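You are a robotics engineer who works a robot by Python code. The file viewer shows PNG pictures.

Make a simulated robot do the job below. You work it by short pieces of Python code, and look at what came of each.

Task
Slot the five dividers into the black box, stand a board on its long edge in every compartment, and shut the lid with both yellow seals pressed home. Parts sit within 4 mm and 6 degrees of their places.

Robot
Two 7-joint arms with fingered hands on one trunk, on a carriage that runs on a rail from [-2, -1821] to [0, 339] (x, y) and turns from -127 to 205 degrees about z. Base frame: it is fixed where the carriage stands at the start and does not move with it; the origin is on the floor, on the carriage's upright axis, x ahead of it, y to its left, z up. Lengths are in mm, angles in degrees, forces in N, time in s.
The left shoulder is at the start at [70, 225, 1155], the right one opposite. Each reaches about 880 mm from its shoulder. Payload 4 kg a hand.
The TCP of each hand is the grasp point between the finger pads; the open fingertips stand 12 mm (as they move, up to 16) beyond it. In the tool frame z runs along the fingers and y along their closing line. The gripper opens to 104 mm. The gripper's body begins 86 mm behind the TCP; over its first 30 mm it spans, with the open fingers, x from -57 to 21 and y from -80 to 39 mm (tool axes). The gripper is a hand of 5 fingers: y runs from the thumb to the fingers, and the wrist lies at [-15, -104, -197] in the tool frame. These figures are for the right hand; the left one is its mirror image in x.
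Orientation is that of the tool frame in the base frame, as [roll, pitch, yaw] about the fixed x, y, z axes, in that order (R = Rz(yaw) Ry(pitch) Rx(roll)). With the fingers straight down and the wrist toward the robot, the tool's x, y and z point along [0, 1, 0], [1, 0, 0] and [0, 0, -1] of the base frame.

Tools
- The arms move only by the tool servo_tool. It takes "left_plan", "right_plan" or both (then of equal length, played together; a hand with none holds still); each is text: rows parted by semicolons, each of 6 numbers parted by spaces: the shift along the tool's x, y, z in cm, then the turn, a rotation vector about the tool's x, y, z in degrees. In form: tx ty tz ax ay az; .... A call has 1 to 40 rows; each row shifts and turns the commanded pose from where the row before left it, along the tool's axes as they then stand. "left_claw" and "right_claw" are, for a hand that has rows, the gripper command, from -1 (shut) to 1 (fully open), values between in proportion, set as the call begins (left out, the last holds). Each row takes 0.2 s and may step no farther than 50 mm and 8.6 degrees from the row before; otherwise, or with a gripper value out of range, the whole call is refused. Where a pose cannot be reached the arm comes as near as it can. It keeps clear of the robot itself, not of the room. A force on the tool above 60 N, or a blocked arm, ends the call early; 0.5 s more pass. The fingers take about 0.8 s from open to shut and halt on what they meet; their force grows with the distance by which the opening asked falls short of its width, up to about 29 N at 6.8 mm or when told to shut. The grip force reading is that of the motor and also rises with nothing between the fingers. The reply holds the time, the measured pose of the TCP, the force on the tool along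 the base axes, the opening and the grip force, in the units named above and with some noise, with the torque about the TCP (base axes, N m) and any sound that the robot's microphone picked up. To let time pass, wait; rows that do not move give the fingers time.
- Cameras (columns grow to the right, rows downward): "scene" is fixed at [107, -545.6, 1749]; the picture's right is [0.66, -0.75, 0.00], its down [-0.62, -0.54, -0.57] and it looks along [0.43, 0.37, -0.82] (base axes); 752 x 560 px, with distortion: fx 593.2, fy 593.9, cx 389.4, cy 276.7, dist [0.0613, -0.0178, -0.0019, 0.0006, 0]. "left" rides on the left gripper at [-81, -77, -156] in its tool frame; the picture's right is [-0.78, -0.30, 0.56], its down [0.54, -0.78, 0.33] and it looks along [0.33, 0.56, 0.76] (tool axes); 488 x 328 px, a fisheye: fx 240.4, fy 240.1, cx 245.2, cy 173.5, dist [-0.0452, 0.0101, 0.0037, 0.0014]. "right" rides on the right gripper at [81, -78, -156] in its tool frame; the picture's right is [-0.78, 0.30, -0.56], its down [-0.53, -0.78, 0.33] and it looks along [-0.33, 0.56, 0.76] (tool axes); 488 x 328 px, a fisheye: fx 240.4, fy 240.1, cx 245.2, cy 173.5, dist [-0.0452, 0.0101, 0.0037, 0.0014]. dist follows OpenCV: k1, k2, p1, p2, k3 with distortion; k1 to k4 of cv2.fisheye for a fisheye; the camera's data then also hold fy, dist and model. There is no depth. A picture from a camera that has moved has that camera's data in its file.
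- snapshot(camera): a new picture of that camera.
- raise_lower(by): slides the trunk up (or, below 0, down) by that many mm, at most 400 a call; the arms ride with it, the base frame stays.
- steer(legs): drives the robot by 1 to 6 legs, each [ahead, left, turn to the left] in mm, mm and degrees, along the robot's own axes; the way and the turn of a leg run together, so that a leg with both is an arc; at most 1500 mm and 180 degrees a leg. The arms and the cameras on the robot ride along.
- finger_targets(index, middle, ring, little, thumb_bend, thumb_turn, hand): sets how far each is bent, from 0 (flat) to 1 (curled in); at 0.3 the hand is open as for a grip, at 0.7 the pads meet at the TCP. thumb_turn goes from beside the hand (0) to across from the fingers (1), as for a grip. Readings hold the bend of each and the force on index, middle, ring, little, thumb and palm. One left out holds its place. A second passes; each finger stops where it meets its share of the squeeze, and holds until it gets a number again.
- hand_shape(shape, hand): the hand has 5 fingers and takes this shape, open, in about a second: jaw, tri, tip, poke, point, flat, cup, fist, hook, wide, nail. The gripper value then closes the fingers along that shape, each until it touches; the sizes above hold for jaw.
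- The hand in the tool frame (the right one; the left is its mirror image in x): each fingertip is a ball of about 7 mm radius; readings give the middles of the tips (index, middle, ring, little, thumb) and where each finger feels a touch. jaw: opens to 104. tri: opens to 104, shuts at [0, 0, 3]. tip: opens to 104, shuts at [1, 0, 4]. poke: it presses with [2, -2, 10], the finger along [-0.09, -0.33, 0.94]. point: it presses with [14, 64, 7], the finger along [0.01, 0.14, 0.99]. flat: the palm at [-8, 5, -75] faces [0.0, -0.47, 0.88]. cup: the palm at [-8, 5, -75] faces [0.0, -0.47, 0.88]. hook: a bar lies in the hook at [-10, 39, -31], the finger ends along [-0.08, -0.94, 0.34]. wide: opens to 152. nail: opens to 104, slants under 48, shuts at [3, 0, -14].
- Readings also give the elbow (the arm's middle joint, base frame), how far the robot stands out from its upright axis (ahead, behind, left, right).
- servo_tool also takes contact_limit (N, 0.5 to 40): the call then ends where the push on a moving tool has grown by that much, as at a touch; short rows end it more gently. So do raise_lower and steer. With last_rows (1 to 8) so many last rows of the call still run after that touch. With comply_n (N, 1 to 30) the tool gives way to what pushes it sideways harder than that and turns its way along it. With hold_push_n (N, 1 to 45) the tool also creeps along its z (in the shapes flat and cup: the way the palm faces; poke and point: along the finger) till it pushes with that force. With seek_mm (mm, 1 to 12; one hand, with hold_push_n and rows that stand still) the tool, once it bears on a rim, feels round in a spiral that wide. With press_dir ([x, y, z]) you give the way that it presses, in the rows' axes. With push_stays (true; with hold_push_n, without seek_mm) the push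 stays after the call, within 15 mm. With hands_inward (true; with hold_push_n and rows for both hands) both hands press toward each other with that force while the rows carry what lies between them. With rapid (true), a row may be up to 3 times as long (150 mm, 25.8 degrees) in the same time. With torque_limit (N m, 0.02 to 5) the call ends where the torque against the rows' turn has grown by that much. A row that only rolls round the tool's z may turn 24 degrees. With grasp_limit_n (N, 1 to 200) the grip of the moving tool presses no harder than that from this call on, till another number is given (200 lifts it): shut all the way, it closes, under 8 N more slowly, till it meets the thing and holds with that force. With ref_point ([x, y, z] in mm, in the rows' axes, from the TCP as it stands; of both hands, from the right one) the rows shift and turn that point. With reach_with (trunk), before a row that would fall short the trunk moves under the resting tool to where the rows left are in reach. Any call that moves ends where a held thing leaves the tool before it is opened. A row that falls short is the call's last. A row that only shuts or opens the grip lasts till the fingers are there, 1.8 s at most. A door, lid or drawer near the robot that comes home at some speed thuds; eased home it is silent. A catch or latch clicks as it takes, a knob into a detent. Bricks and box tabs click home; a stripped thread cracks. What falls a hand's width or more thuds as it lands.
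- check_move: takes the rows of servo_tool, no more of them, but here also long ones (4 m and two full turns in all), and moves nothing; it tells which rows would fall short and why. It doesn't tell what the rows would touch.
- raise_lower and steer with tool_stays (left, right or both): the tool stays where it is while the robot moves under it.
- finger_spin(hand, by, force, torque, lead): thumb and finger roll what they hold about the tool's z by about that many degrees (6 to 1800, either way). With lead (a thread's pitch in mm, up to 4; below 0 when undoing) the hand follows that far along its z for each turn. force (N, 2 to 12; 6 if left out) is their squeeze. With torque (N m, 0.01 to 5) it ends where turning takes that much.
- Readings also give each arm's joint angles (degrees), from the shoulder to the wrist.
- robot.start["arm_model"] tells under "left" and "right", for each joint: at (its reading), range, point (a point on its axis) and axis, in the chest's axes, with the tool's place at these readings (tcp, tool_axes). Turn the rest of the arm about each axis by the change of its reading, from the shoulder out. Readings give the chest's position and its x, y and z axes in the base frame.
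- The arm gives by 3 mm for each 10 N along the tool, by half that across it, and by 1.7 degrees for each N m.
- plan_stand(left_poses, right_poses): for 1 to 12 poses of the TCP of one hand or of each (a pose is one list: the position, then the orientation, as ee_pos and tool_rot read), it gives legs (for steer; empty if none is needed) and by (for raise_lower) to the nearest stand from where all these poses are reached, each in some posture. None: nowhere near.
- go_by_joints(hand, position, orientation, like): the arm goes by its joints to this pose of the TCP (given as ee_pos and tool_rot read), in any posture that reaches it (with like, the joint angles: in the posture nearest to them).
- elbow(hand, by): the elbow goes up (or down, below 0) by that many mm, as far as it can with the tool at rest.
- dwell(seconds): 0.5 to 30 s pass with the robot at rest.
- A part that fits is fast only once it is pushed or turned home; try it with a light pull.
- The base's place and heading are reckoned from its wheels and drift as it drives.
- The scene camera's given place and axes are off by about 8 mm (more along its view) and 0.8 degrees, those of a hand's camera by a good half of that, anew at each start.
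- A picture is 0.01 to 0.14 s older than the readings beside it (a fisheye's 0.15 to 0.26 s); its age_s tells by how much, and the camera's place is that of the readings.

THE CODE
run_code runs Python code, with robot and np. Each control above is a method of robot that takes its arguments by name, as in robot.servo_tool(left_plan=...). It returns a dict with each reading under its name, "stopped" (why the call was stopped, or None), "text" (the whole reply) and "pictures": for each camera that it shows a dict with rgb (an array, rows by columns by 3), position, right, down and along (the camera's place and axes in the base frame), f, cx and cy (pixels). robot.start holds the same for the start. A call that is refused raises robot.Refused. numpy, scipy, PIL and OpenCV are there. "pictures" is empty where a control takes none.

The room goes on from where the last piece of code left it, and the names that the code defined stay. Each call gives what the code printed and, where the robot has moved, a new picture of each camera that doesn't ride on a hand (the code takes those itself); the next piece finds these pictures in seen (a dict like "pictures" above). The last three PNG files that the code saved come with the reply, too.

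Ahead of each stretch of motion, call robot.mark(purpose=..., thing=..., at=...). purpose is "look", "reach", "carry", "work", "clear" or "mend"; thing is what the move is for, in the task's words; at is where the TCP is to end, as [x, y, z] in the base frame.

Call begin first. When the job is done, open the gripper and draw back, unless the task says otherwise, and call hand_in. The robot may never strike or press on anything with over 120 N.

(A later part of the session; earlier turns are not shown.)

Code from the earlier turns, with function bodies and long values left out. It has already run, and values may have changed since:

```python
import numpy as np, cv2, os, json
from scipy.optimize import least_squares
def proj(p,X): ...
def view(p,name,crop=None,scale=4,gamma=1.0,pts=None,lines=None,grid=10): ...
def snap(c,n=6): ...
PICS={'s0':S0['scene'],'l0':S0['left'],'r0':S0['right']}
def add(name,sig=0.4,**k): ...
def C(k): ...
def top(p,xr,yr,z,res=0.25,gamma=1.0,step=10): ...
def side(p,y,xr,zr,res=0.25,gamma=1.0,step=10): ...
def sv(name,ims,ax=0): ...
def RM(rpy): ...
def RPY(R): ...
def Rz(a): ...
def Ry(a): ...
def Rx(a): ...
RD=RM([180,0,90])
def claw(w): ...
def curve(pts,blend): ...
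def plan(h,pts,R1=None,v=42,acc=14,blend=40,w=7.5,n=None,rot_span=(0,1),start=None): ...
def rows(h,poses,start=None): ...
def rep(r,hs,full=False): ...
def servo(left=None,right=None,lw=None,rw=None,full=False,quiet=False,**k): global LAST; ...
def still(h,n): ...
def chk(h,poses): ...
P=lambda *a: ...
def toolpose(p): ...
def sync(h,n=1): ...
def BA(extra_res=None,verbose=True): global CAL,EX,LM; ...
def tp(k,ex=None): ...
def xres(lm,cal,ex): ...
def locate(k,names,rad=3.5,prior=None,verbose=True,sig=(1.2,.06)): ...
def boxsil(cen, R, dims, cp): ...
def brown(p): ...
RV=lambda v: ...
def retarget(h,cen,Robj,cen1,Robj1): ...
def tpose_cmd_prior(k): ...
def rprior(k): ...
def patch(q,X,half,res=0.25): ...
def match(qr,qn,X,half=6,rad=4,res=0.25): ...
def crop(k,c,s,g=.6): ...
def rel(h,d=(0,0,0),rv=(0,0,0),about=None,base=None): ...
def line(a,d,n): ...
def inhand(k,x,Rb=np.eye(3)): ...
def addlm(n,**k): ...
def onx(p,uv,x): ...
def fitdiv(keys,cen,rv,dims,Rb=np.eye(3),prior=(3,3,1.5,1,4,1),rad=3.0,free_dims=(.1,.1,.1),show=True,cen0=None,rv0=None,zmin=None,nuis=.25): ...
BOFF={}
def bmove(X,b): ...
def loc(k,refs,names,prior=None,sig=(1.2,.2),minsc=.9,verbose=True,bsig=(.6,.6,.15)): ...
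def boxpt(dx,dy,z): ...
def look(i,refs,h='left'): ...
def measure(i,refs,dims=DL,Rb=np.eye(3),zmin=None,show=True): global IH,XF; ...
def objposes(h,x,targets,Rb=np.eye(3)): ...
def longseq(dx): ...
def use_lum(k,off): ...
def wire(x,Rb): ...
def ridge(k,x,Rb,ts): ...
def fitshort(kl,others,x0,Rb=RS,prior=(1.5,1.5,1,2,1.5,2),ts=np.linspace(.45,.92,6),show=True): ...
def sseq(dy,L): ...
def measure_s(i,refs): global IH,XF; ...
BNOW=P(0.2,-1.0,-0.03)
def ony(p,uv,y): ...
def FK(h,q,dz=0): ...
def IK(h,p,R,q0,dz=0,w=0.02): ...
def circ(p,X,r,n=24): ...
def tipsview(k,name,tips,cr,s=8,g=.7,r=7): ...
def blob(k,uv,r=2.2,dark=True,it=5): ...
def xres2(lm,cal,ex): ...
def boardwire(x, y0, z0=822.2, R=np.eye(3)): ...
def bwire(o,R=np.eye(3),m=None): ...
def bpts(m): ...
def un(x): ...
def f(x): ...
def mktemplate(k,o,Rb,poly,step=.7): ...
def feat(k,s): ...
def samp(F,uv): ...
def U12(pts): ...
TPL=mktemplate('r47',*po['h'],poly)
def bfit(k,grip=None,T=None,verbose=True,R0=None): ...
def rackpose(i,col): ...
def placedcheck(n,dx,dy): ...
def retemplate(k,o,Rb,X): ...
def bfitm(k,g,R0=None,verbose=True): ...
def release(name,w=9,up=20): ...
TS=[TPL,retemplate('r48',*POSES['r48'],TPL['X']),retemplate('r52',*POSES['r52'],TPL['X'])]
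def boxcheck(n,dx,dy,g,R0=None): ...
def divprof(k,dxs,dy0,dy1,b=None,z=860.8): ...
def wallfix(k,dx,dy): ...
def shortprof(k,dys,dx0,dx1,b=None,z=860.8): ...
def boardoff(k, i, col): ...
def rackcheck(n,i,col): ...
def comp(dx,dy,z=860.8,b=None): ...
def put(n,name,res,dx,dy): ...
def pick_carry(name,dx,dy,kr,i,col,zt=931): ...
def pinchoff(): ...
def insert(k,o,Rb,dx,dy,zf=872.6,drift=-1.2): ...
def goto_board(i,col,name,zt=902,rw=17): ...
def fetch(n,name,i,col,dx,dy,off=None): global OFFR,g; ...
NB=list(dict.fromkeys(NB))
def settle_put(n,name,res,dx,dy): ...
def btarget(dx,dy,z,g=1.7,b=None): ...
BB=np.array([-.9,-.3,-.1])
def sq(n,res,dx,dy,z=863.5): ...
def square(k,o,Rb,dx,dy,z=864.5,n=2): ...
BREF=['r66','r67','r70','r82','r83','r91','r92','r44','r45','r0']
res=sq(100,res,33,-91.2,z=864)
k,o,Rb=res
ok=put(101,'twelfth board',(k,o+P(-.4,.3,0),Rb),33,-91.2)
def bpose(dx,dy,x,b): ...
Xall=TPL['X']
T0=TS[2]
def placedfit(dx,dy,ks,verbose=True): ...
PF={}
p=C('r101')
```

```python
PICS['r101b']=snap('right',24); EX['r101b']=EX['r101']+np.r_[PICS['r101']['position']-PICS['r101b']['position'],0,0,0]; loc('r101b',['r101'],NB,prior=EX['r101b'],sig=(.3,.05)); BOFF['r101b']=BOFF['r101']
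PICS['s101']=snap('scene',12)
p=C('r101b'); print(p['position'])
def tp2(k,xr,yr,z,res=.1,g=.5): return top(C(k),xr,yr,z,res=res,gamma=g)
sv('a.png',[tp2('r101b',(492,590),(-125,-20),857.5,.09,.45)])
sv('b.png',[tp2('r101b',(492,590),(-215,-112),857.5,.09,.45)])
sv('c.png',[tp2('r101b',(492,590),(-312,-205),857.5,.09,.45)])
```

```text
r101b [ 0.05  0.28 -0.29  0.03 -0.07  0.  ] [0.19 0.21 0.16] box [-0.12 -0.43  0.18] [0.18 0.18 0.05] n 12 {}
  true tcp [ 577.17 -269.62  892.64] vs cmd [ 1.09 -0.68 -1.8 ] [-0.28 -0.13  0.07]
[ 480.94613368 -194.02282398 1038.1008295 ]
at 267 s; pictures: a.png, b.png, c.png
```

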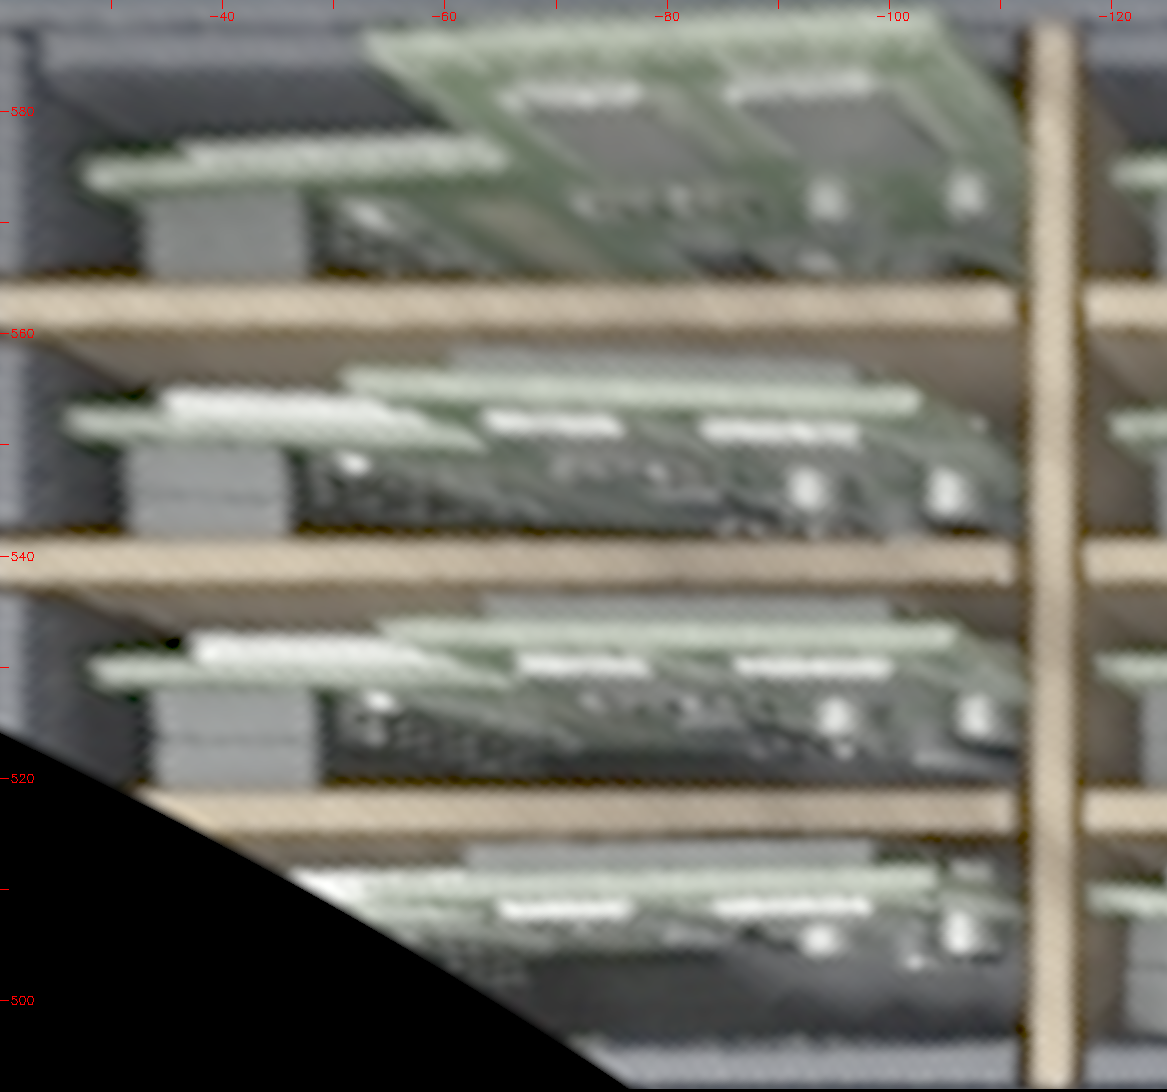

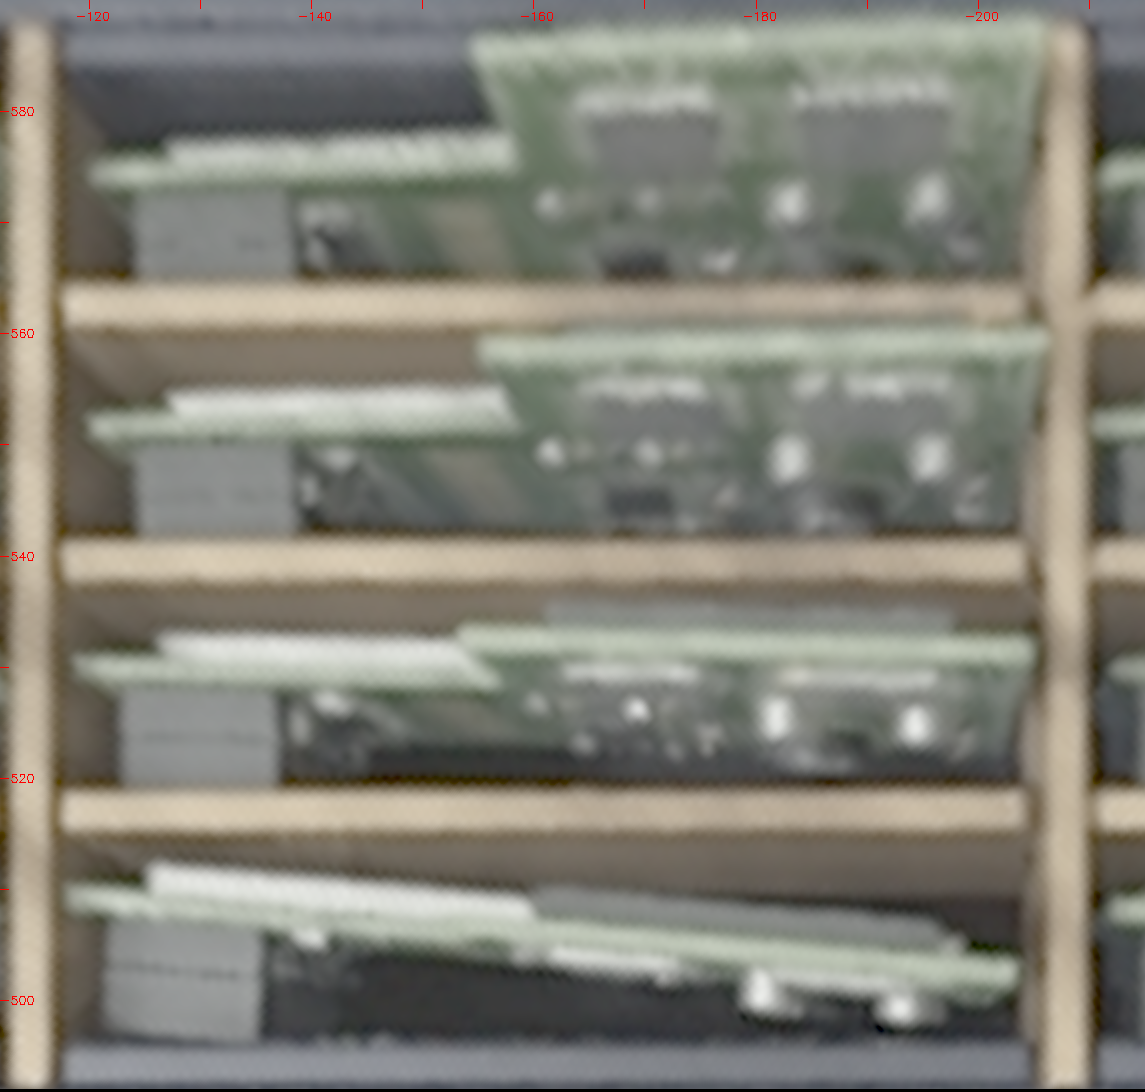

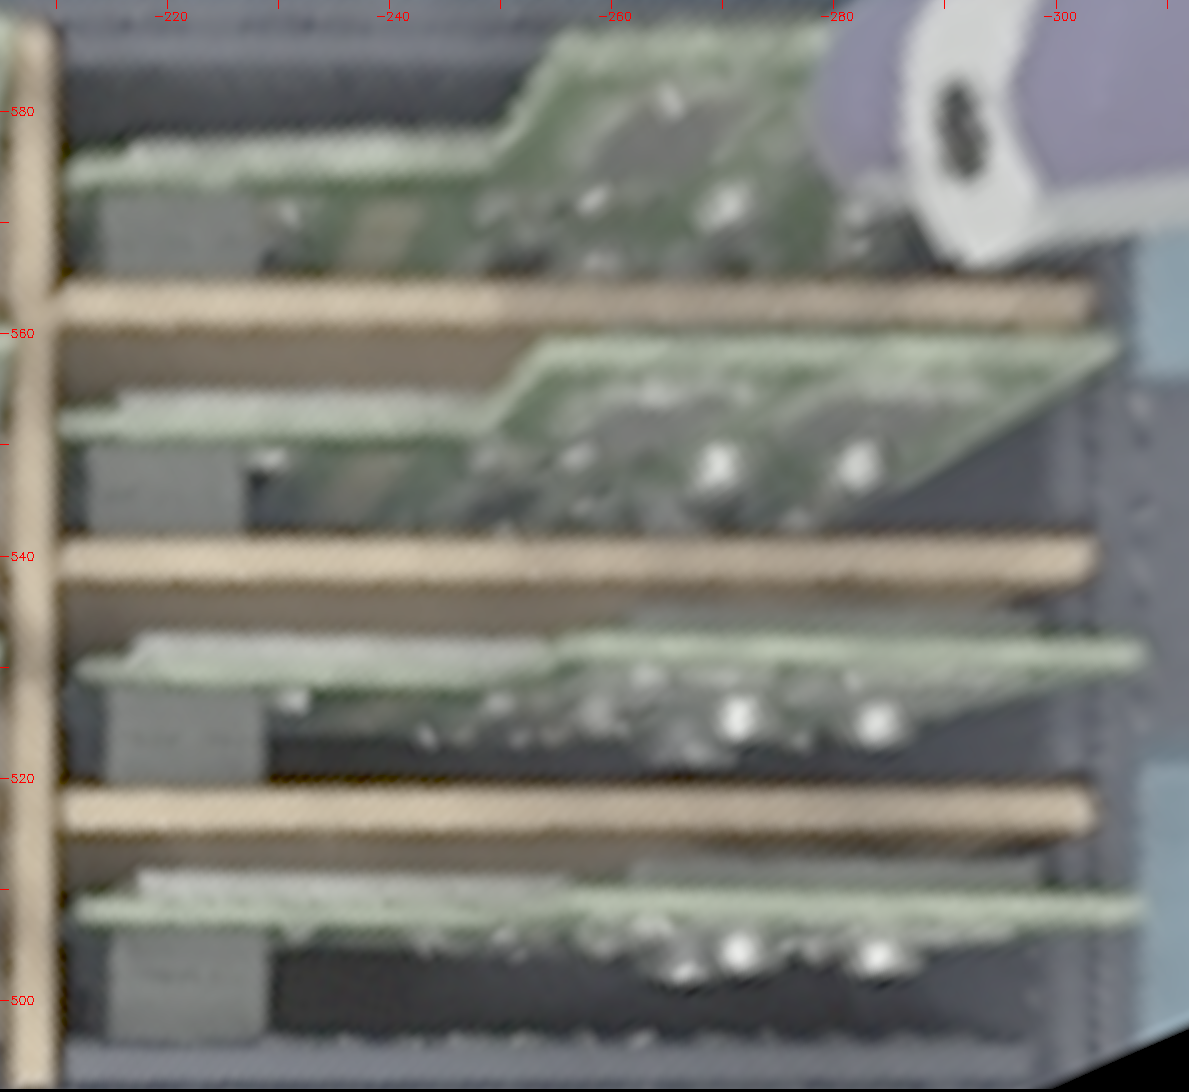

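```python
def strip(k,xr,yr,z,res=.12,g=.6):
    b=BOFF.get(k,BB); im=top(C(k),xr,yr,z,res=res,gamma=g).copy(); cv2.putText(im,k+' cam x %.0f'%C(k)['position'][0],(40,im.shape[0]-6),0,.5,(255,255,0),1); return im
ks=['r101b','r66','r68','r71','r78','r82']
sv('a.png',[np.concatenate([strip(k,(558,586),(-120,-60),873.6),strip(k,(558,586),(-80,-20),857.5)],1) for k in ks])
print({k:(C(k)['position'].round(0).tolist(),BOFF[k].round(1).tolist()) for k in ks})
ks=['r101b','r82','r89','r93','r97']
sv('b.png',[np.concatenate([strip(k,(558,586),(-210,-150),873.6),strip(k,(558,586),(-170,-110),857.5)],1) for k in ks])
```

```text
{'r101b': ([481.0, -194.0, 1038.0], [-0.2, -0.4, 0.2]), 'r66': ([422.0, -98.0, 1061.0], [-0.3, -0.2, -0.1]), 'r68': ([422.0, -105.0, 1046.0], [-0.9, -0.3, -0.1]), 'r71': ([447.0, -97.0, 1043.0], [-0.3, -0.6, -0.0]), 'r78': ([493.0, -100.0, 1062.0], [-0.4, -0.0, 0.0]), 'r82': ([425.0, -187.0, 1059.0], [-1.0, 0.2, -0.1])}
at 267 s; pictures: a.png, b.png
```

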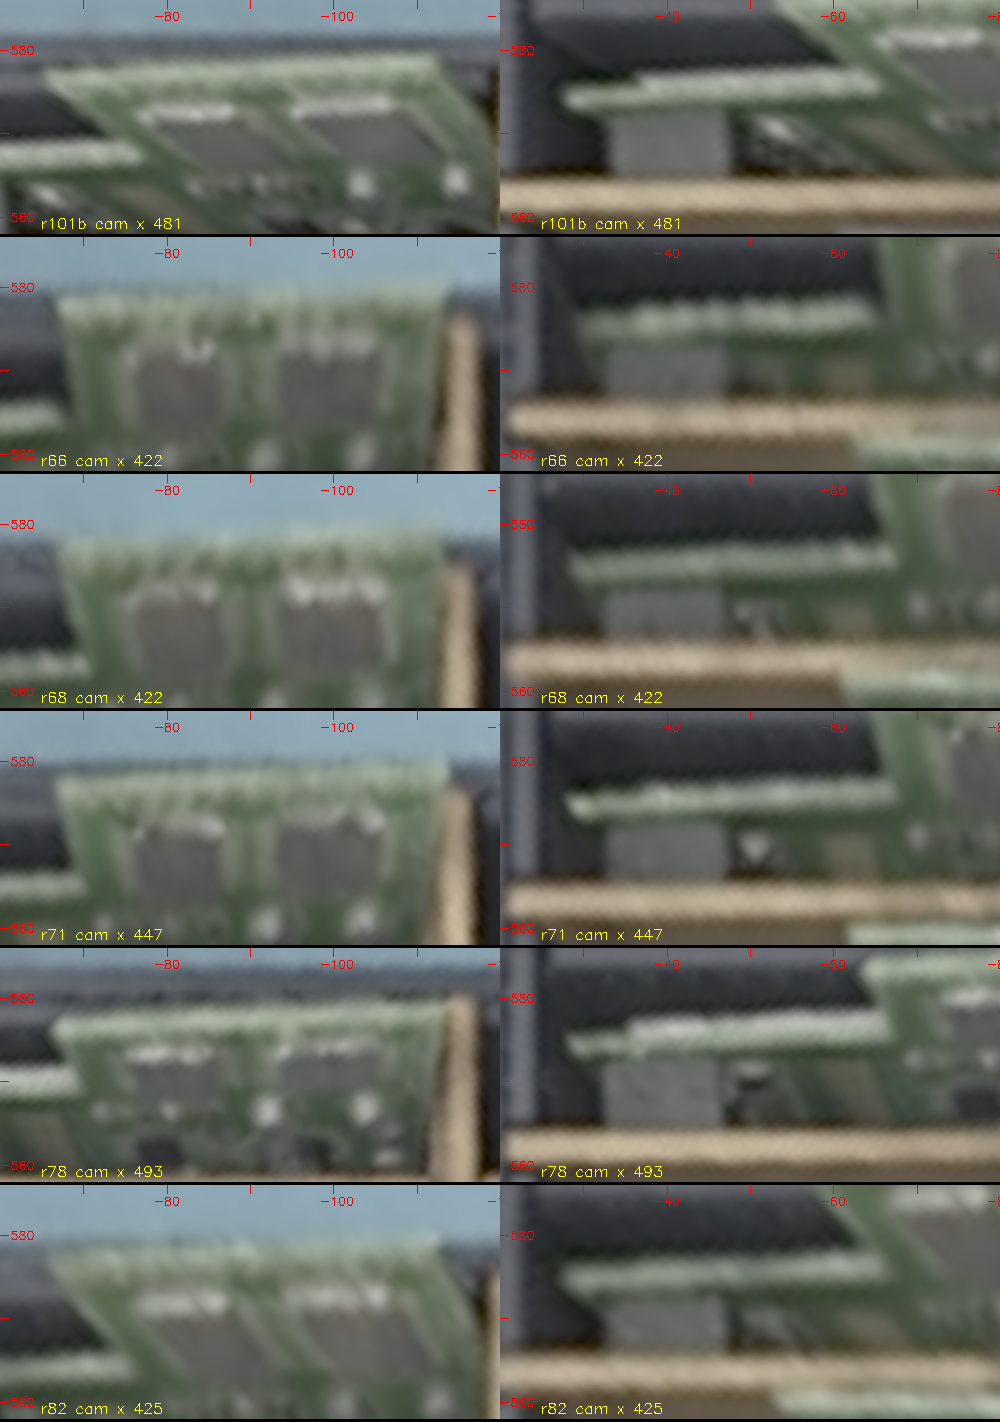

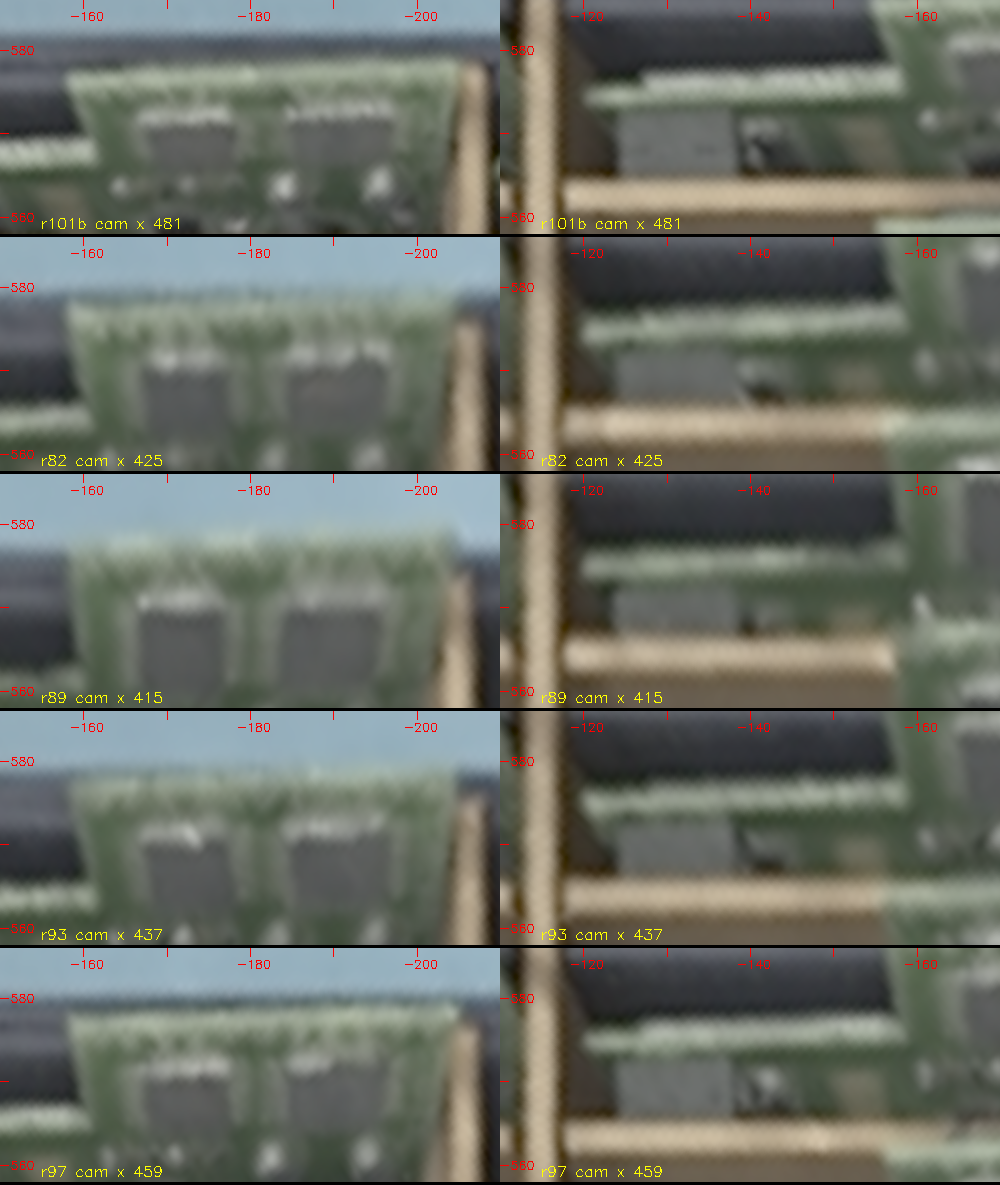

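```python
rowsim=[]
for k,i,col in [('r51',1,0),('r54',2,0),('r65',4,0),('r69',5,0),('r94',4,1),('r98',5,1)]:
    x=504.13+40*i+.23*col; y=-431-110*col; x0=int(round(x))
    rowsim.append(np.concatenate([strip(k,(x0-16,x0+10),(y-88,y-30),873.6,.11),strip(k,(x0-16,x0+10),(y-50,y+6),857.5,.11),strip(k,(x0-16,x0+10),(y-22,y+6),822.7,.11)],1))
sv('a.png',rowsim)
```

```text
at 267 s; pictures: a.png
```

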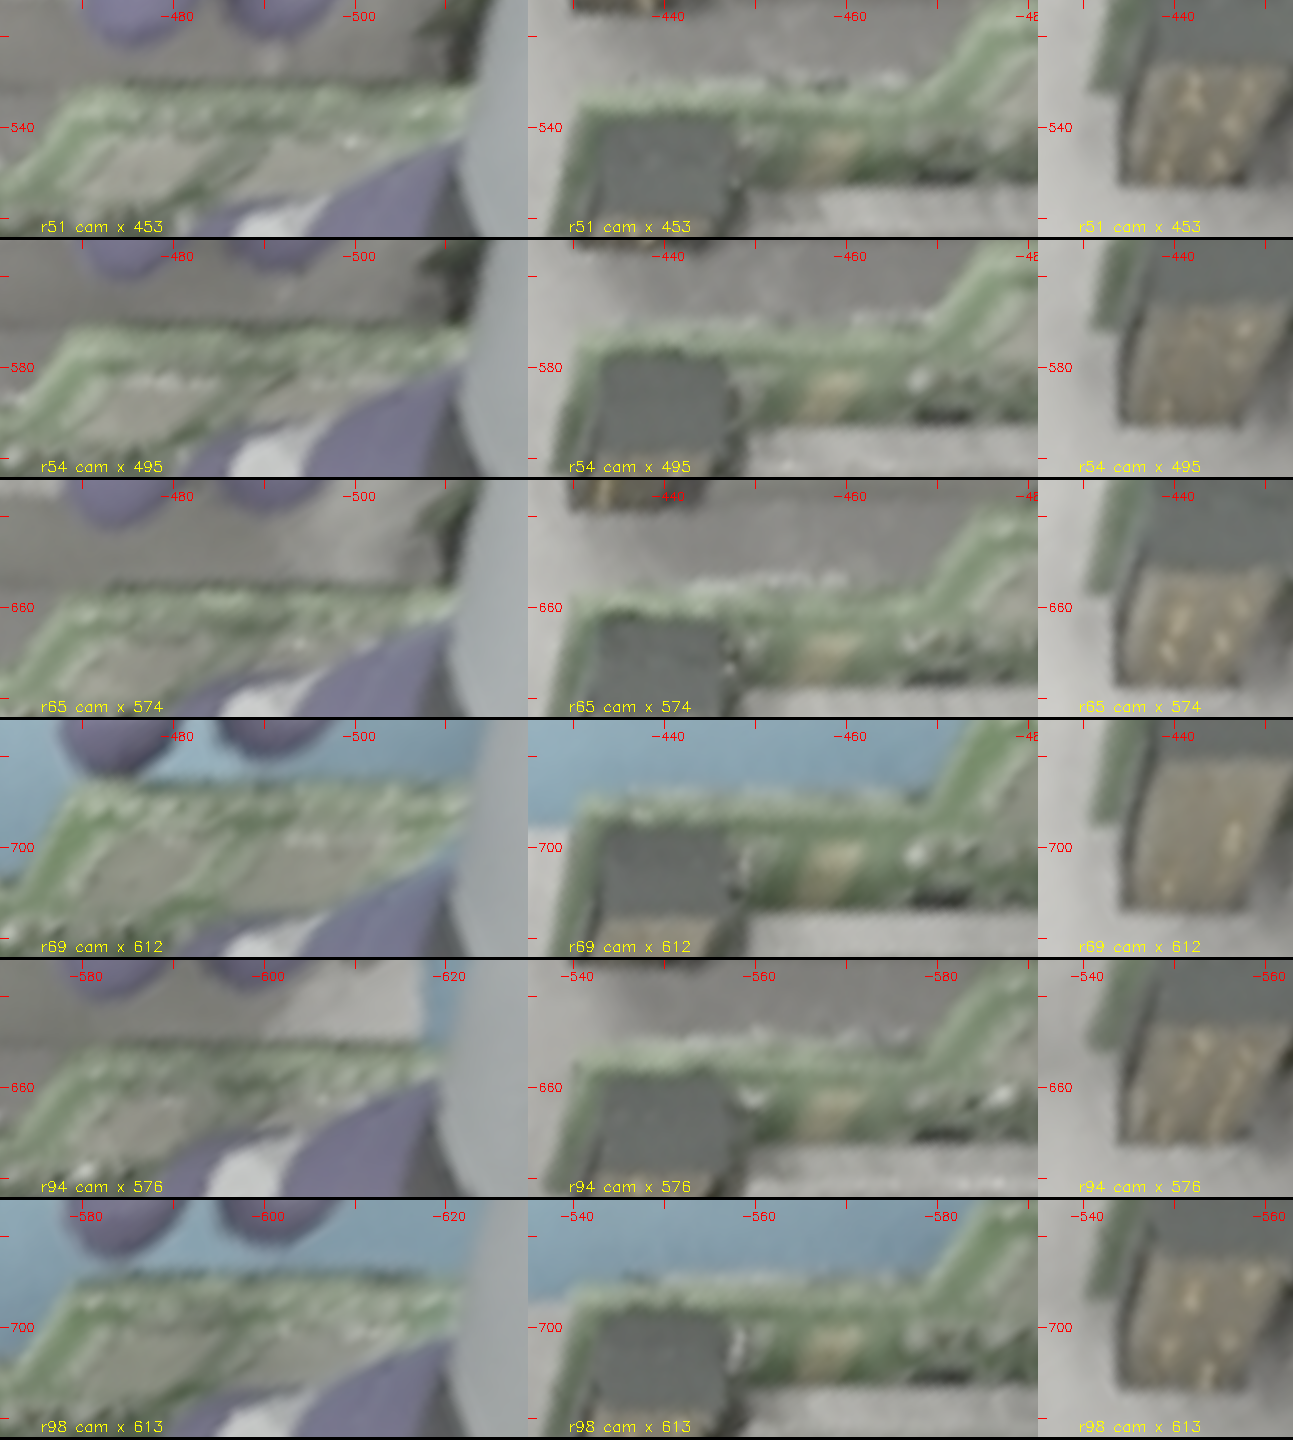

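```python
view(C('r101b'),'a.png',scale=3,gamma=0.7)
view(C('s101'),'b.png',scale=2,gamma=0.8)
```

```text
at 267 s; pictures: a.png, b.png
```

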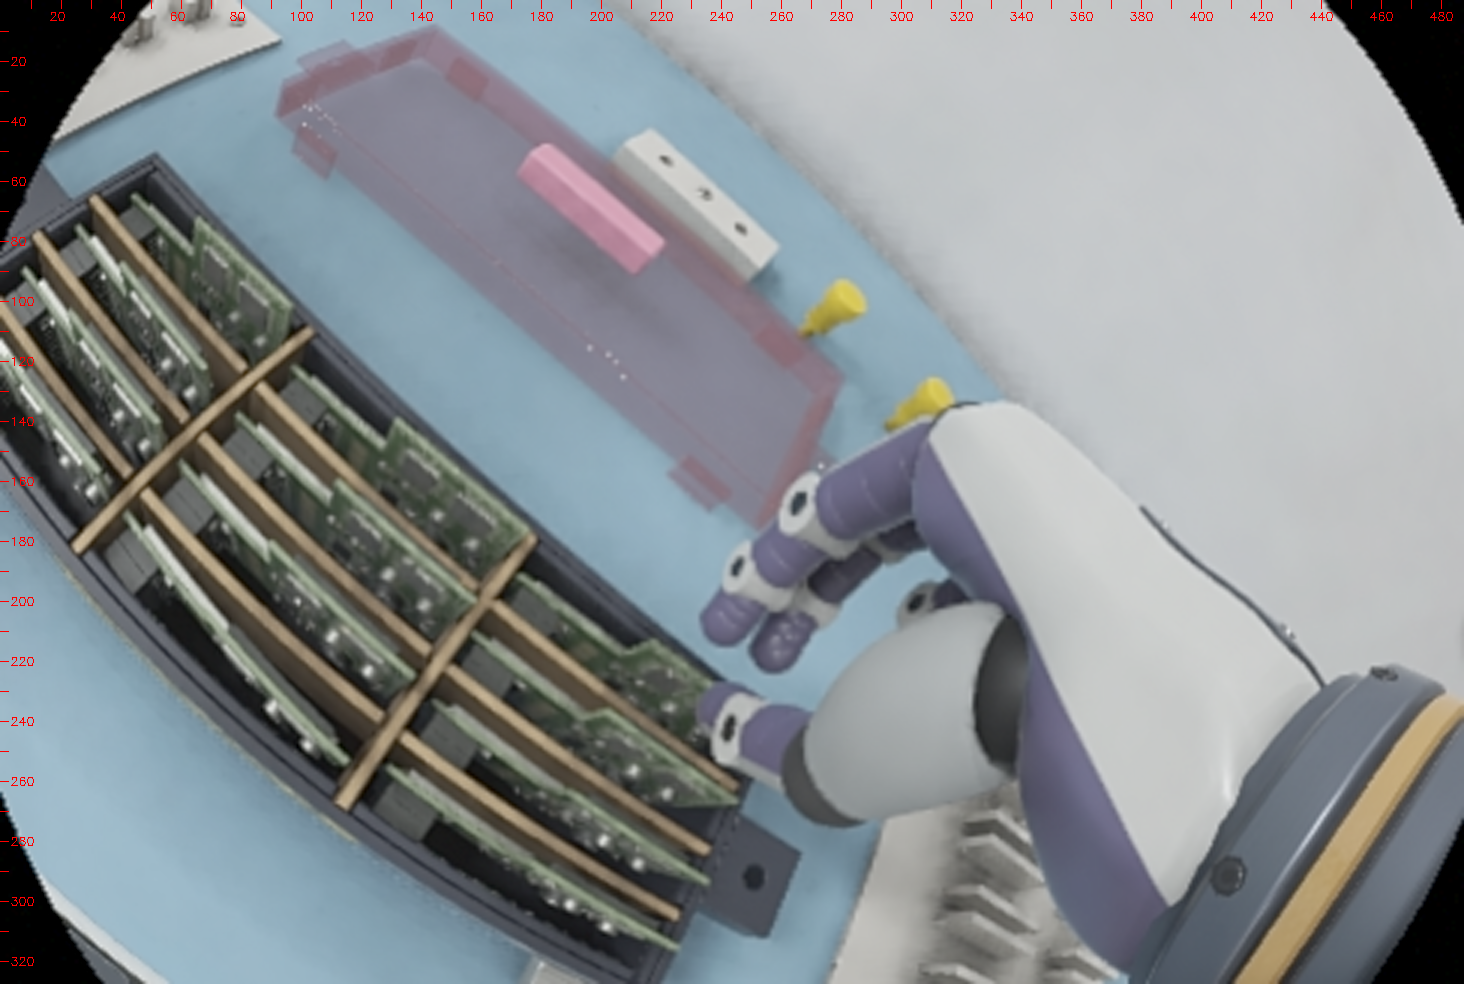

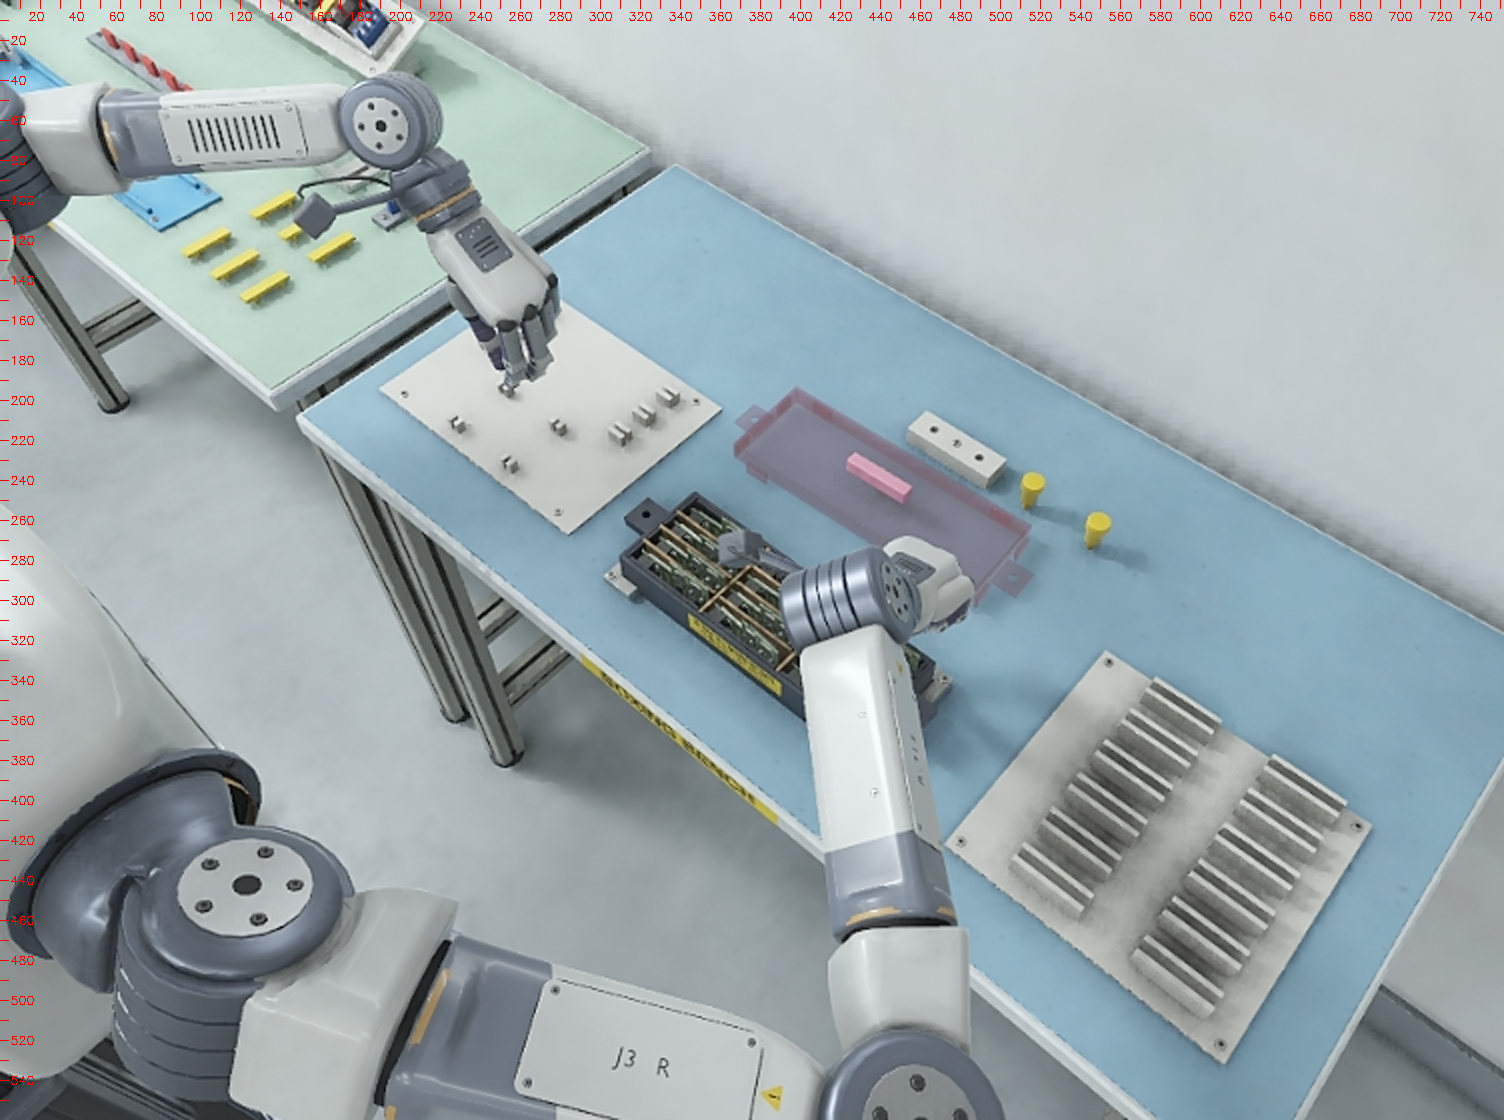

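```python
print(BB,BNOW,BOFF.get('r101b'),BOFF.get('r101'))
k='r101b'
ims=[strip(k,(480,600),(-315,-10),z,res=.2) for z in (873.6,857.5)]
sv('a.png',ims)
view(C('l101'),'b.png',scale=3,gamma=0.6)
print(C('r101b')['position'],C('l101')['position'])
```

```text
[-0.9 -0.3 -0.1] [ 0.2  -1.   -0.03] [-0.18971368 -0.41306381  0.20406873] [-0.18971368 -0.41306381  0.20406873]
[ 480.94613368 -194.02282398 1038.1008295 ] [ 449.61358696  229.34616164 1121.16947406]
at 267 s; pictures: a.png, b.png
```

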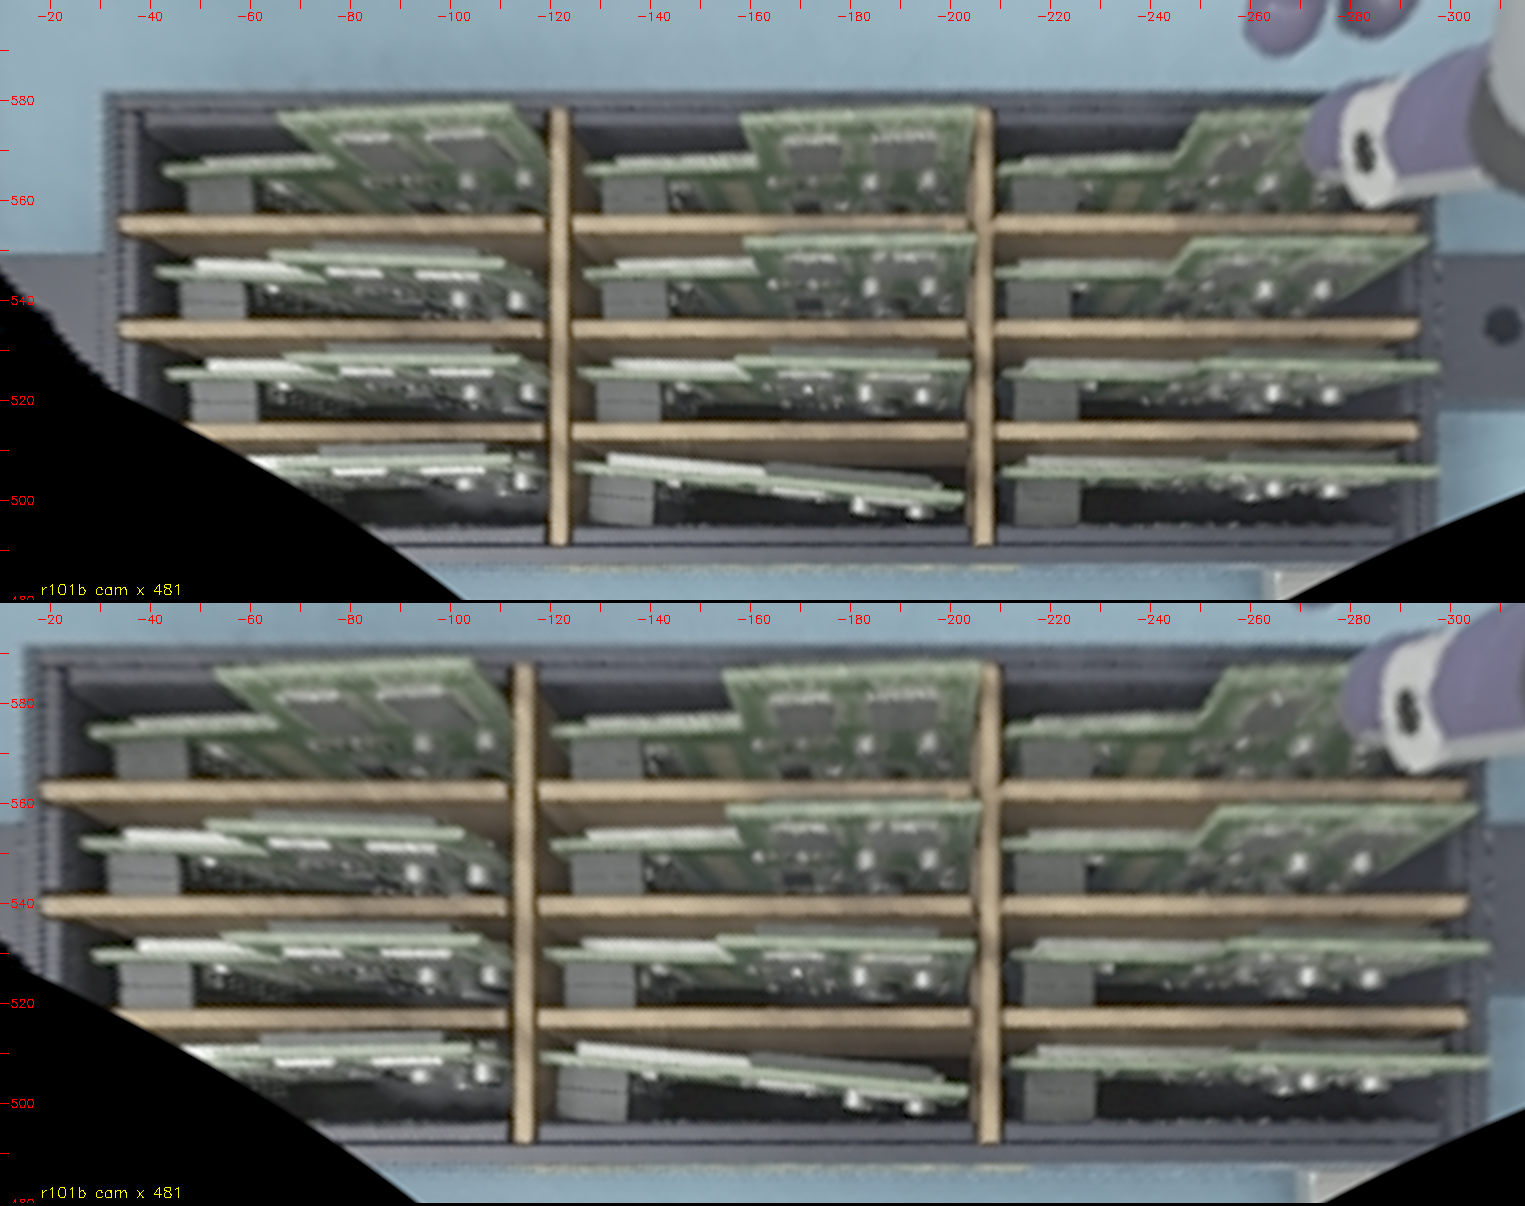

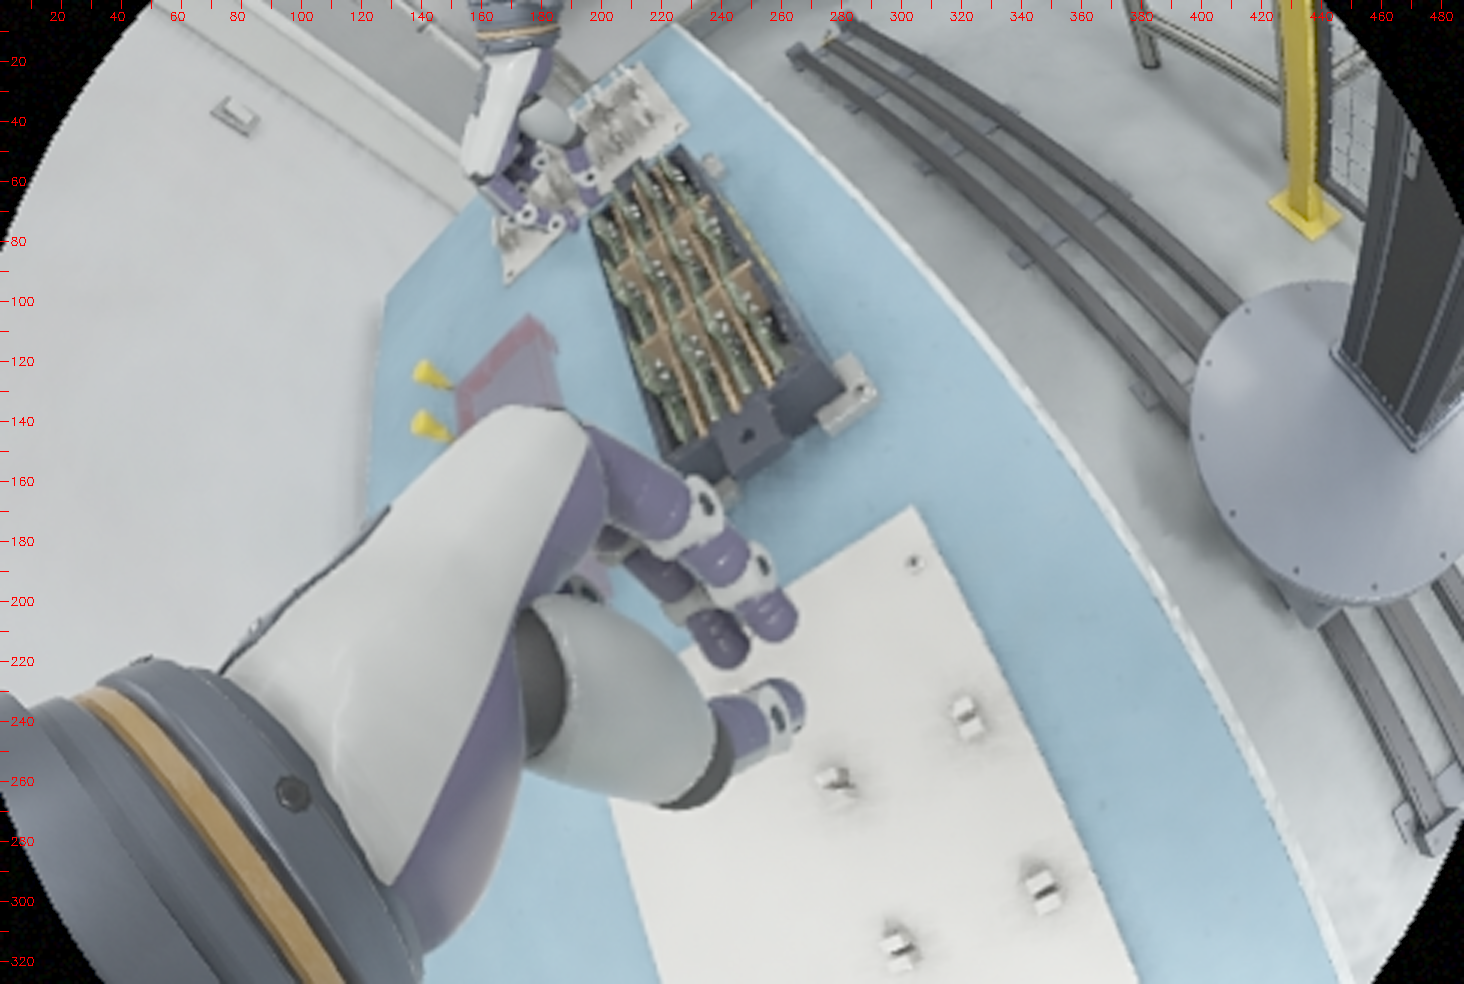

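```python
p0=C('r101b'); t0,R0=tp('r101b')
def fakecam(t,R,p0=p0,t0=t0,R0=R0):
    q=dict(p0); Q=R@R0.T
    q['position']=t+Q@(p0['position']-t0)
    for k in ['right','down','along']: q[k]=Q@p0[k]
    return q
pts=np.array([boxpt(dx+3,dy+e,z) for dx in (-33,-11,11,33) for dy in (91,0,-91) for e,z in ((42,857.5),(-42,873.6))])
res=[]
for yaw in (10,0,-10,-20):
  for tilt in (0,5,10,15):
    for cx in (530,540):
      for cy in (-110,-130,-150,-170):
        R=Ry(tilt)@Rz(yaw)@RD
        off=R@P(81,-78,-156); t=P(cx,cy,0)-off; t[2]=893
        q=fakecam(t,R); uv=proj(q,pts)
        ok=(uv[:,1]<324)&(uv[:,0]>3)&(np.hypot(uv[:,0]-245,uv[:,1]-173)<252)&~((uv[:,0]>228)&(uv[:,1]<278))&~((uv[:,0]>370))
        res.append((ok.sum(),yaw,tilt,cx,cy,t.round(),q['position'].round()))
res.sort(key=lambda r:(-r[0],abs(r[2])))
for r in res[:20]: print(r)
```

```text
(np.int64(23), 10, 10, 530, -150, array([ 592., -216.,  893.]), array([ 533., -146., 1060.]))
(np.int64(23), 10, 10, 540, -170, array([ 602., -236.,  893.]), array([ 543., -166., 1060.]))
(np.int64(23), 10, 15, 540, -170, array([ 587., -236.,  893.]), array([ 543., -166., 1064.]))
(np.int64(22), 10, 5, 530, -150, array([ 607., -216.,  893.]), array([ 534., -146., 1054.]))
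(np.int64(22), 0, 5, 530, -130, array([ 594., -211.,  893.]), array([ 534., -127., 1053.]))
(np.int64(22), 0, 5, 540, -130, array([ 604., -211.,  893.]), array([ 544., -127., 1053.]))
(np.int64(22), 10, 10, 530, -170, array([ 592., -236.,  893.]), array([ 533., -166., 1060.]))
(np.int64(22), 10, 10, 540, -150, array([ 602., -216.,  893.]), array([ 543., -146., 1060.]))
(np.int64(22), 0, 10, 530, -150, array([ 580., -231.,  893.]), array([ 534., -147., 1057.]))
(np.int64(22), 0, 10, 540, -130, array([ 590., -211.,  893.]), array([ 544., -127., 1057.]))
(np.int64(22), 0, 10, 540, -150, array([ 590., -231.,  893.]), array([ 544., -147., 1057.]))
(np.int64(22), -10, 10, 540, -130, array([ 575., -223.,  893.]), array([ 544., -128., 1055.]))
(np.int64(22), 10, 15, 530, -150, array([ 577., -216.,  893.]), array([ 533., -146., 1064.]))
(np.int64(22), 10, 15, 530, -170, array([ 577., -236.,  893.]), array([ 533., -166., 1064.]))
(np.int64(22), 10, 15, 540, -150, array([ 587., -216.,  893.]), array([ 543., -146., 1064.]))
(np.int64(22), 0, 15, 530, -150, array([ 565., -231.,  893.]), array([ 534., -147., 1061.]))
(np.int64(22), 0, 15, 540, -150, array([ 575., -231.,  893.]), array([ 544., -147., 1061.]))
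(np.int64(21), -10, 0, 530, -130, array([ 593., -223.,  893.]), array([ 535., -128., 1047.]))
(np.int64(21), -20, 0, 540, -110, array([ 586., -213.,  893.]), array([ 545., -109., 1047.]))
(np.int64(21), 10, 5, 530, -130, array([ 607., -196.,  893.]), array([ 534., -126., 1054.]))
at 267 s; pictures: none, as the robot has not moved
```

```python
Rl=Ry(8)@Rz(7)@RD
tgt=P(594,-222,897)
robot.mark(purpose='look',thing='boards in the box',at=tgt.tolist())
ps=plan('right',[tgt],Rl)
r=servo(right=ps+[ps[-1]]*2)
PICS['r102']=snap('right',10)
loc('r102',BREF+['r101'] if isinstance(BREF,list) else [BREF,'r101'],NB)
view(C('r102'),'a.png',scale=3,gamma=0.7)
k='r102'
sv('b.png',[strip(k,(480,600),(-315,-10),z,res=.2) for z in (873.6,857.5)])
```

```text
t 267.9 stopped None []
right pos [ 594.2 -223.   896.1] rot [-172.1, -0.9, 96.9] d [ 0.2 -1.  -0.9] [-0.07 -0.05 -0.03] F [-0.5, -0.1, 0.3] T [0.01, 0.04, 0.0] w 9.2 gf 0.0
   ff [0.0, 0.0, 0.0, 0.1, 0.1, 0.1] tips [[9.0, 11.0, 3.6], [-8.8, 11.8, 3.6], [-25.3, -6.7, -54.6], [-36.3, -8.1, -62.4], [0.0, -13.0, 3.3]] q [67.1, 49.1, -66.9, 100.4, 57.9, -75.0, 41.9]
   extra {'left_mean force': [-0.61, -0.16, 0.3], 'right_mean force': [0.21, -0.08, -0.07], "right joints allow a turn about the tool's z of": [160.0, -130.0]}
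r102 [ 1.31  0.91 -0.24  0.13 -0.04  0.1 ] [0.63 0.76 0.64] box [-0.25 -0.59  0.06] [0.4  0.42 0.13] n 6 {}
  true tcp [ 595.33 -221.91  895.2 ] vs cmd [ 1.33  0.09 -1.8 ] [ 0.15 -0.08  0.08]
at 268 s; pictures: scene, a.png, b.png
```

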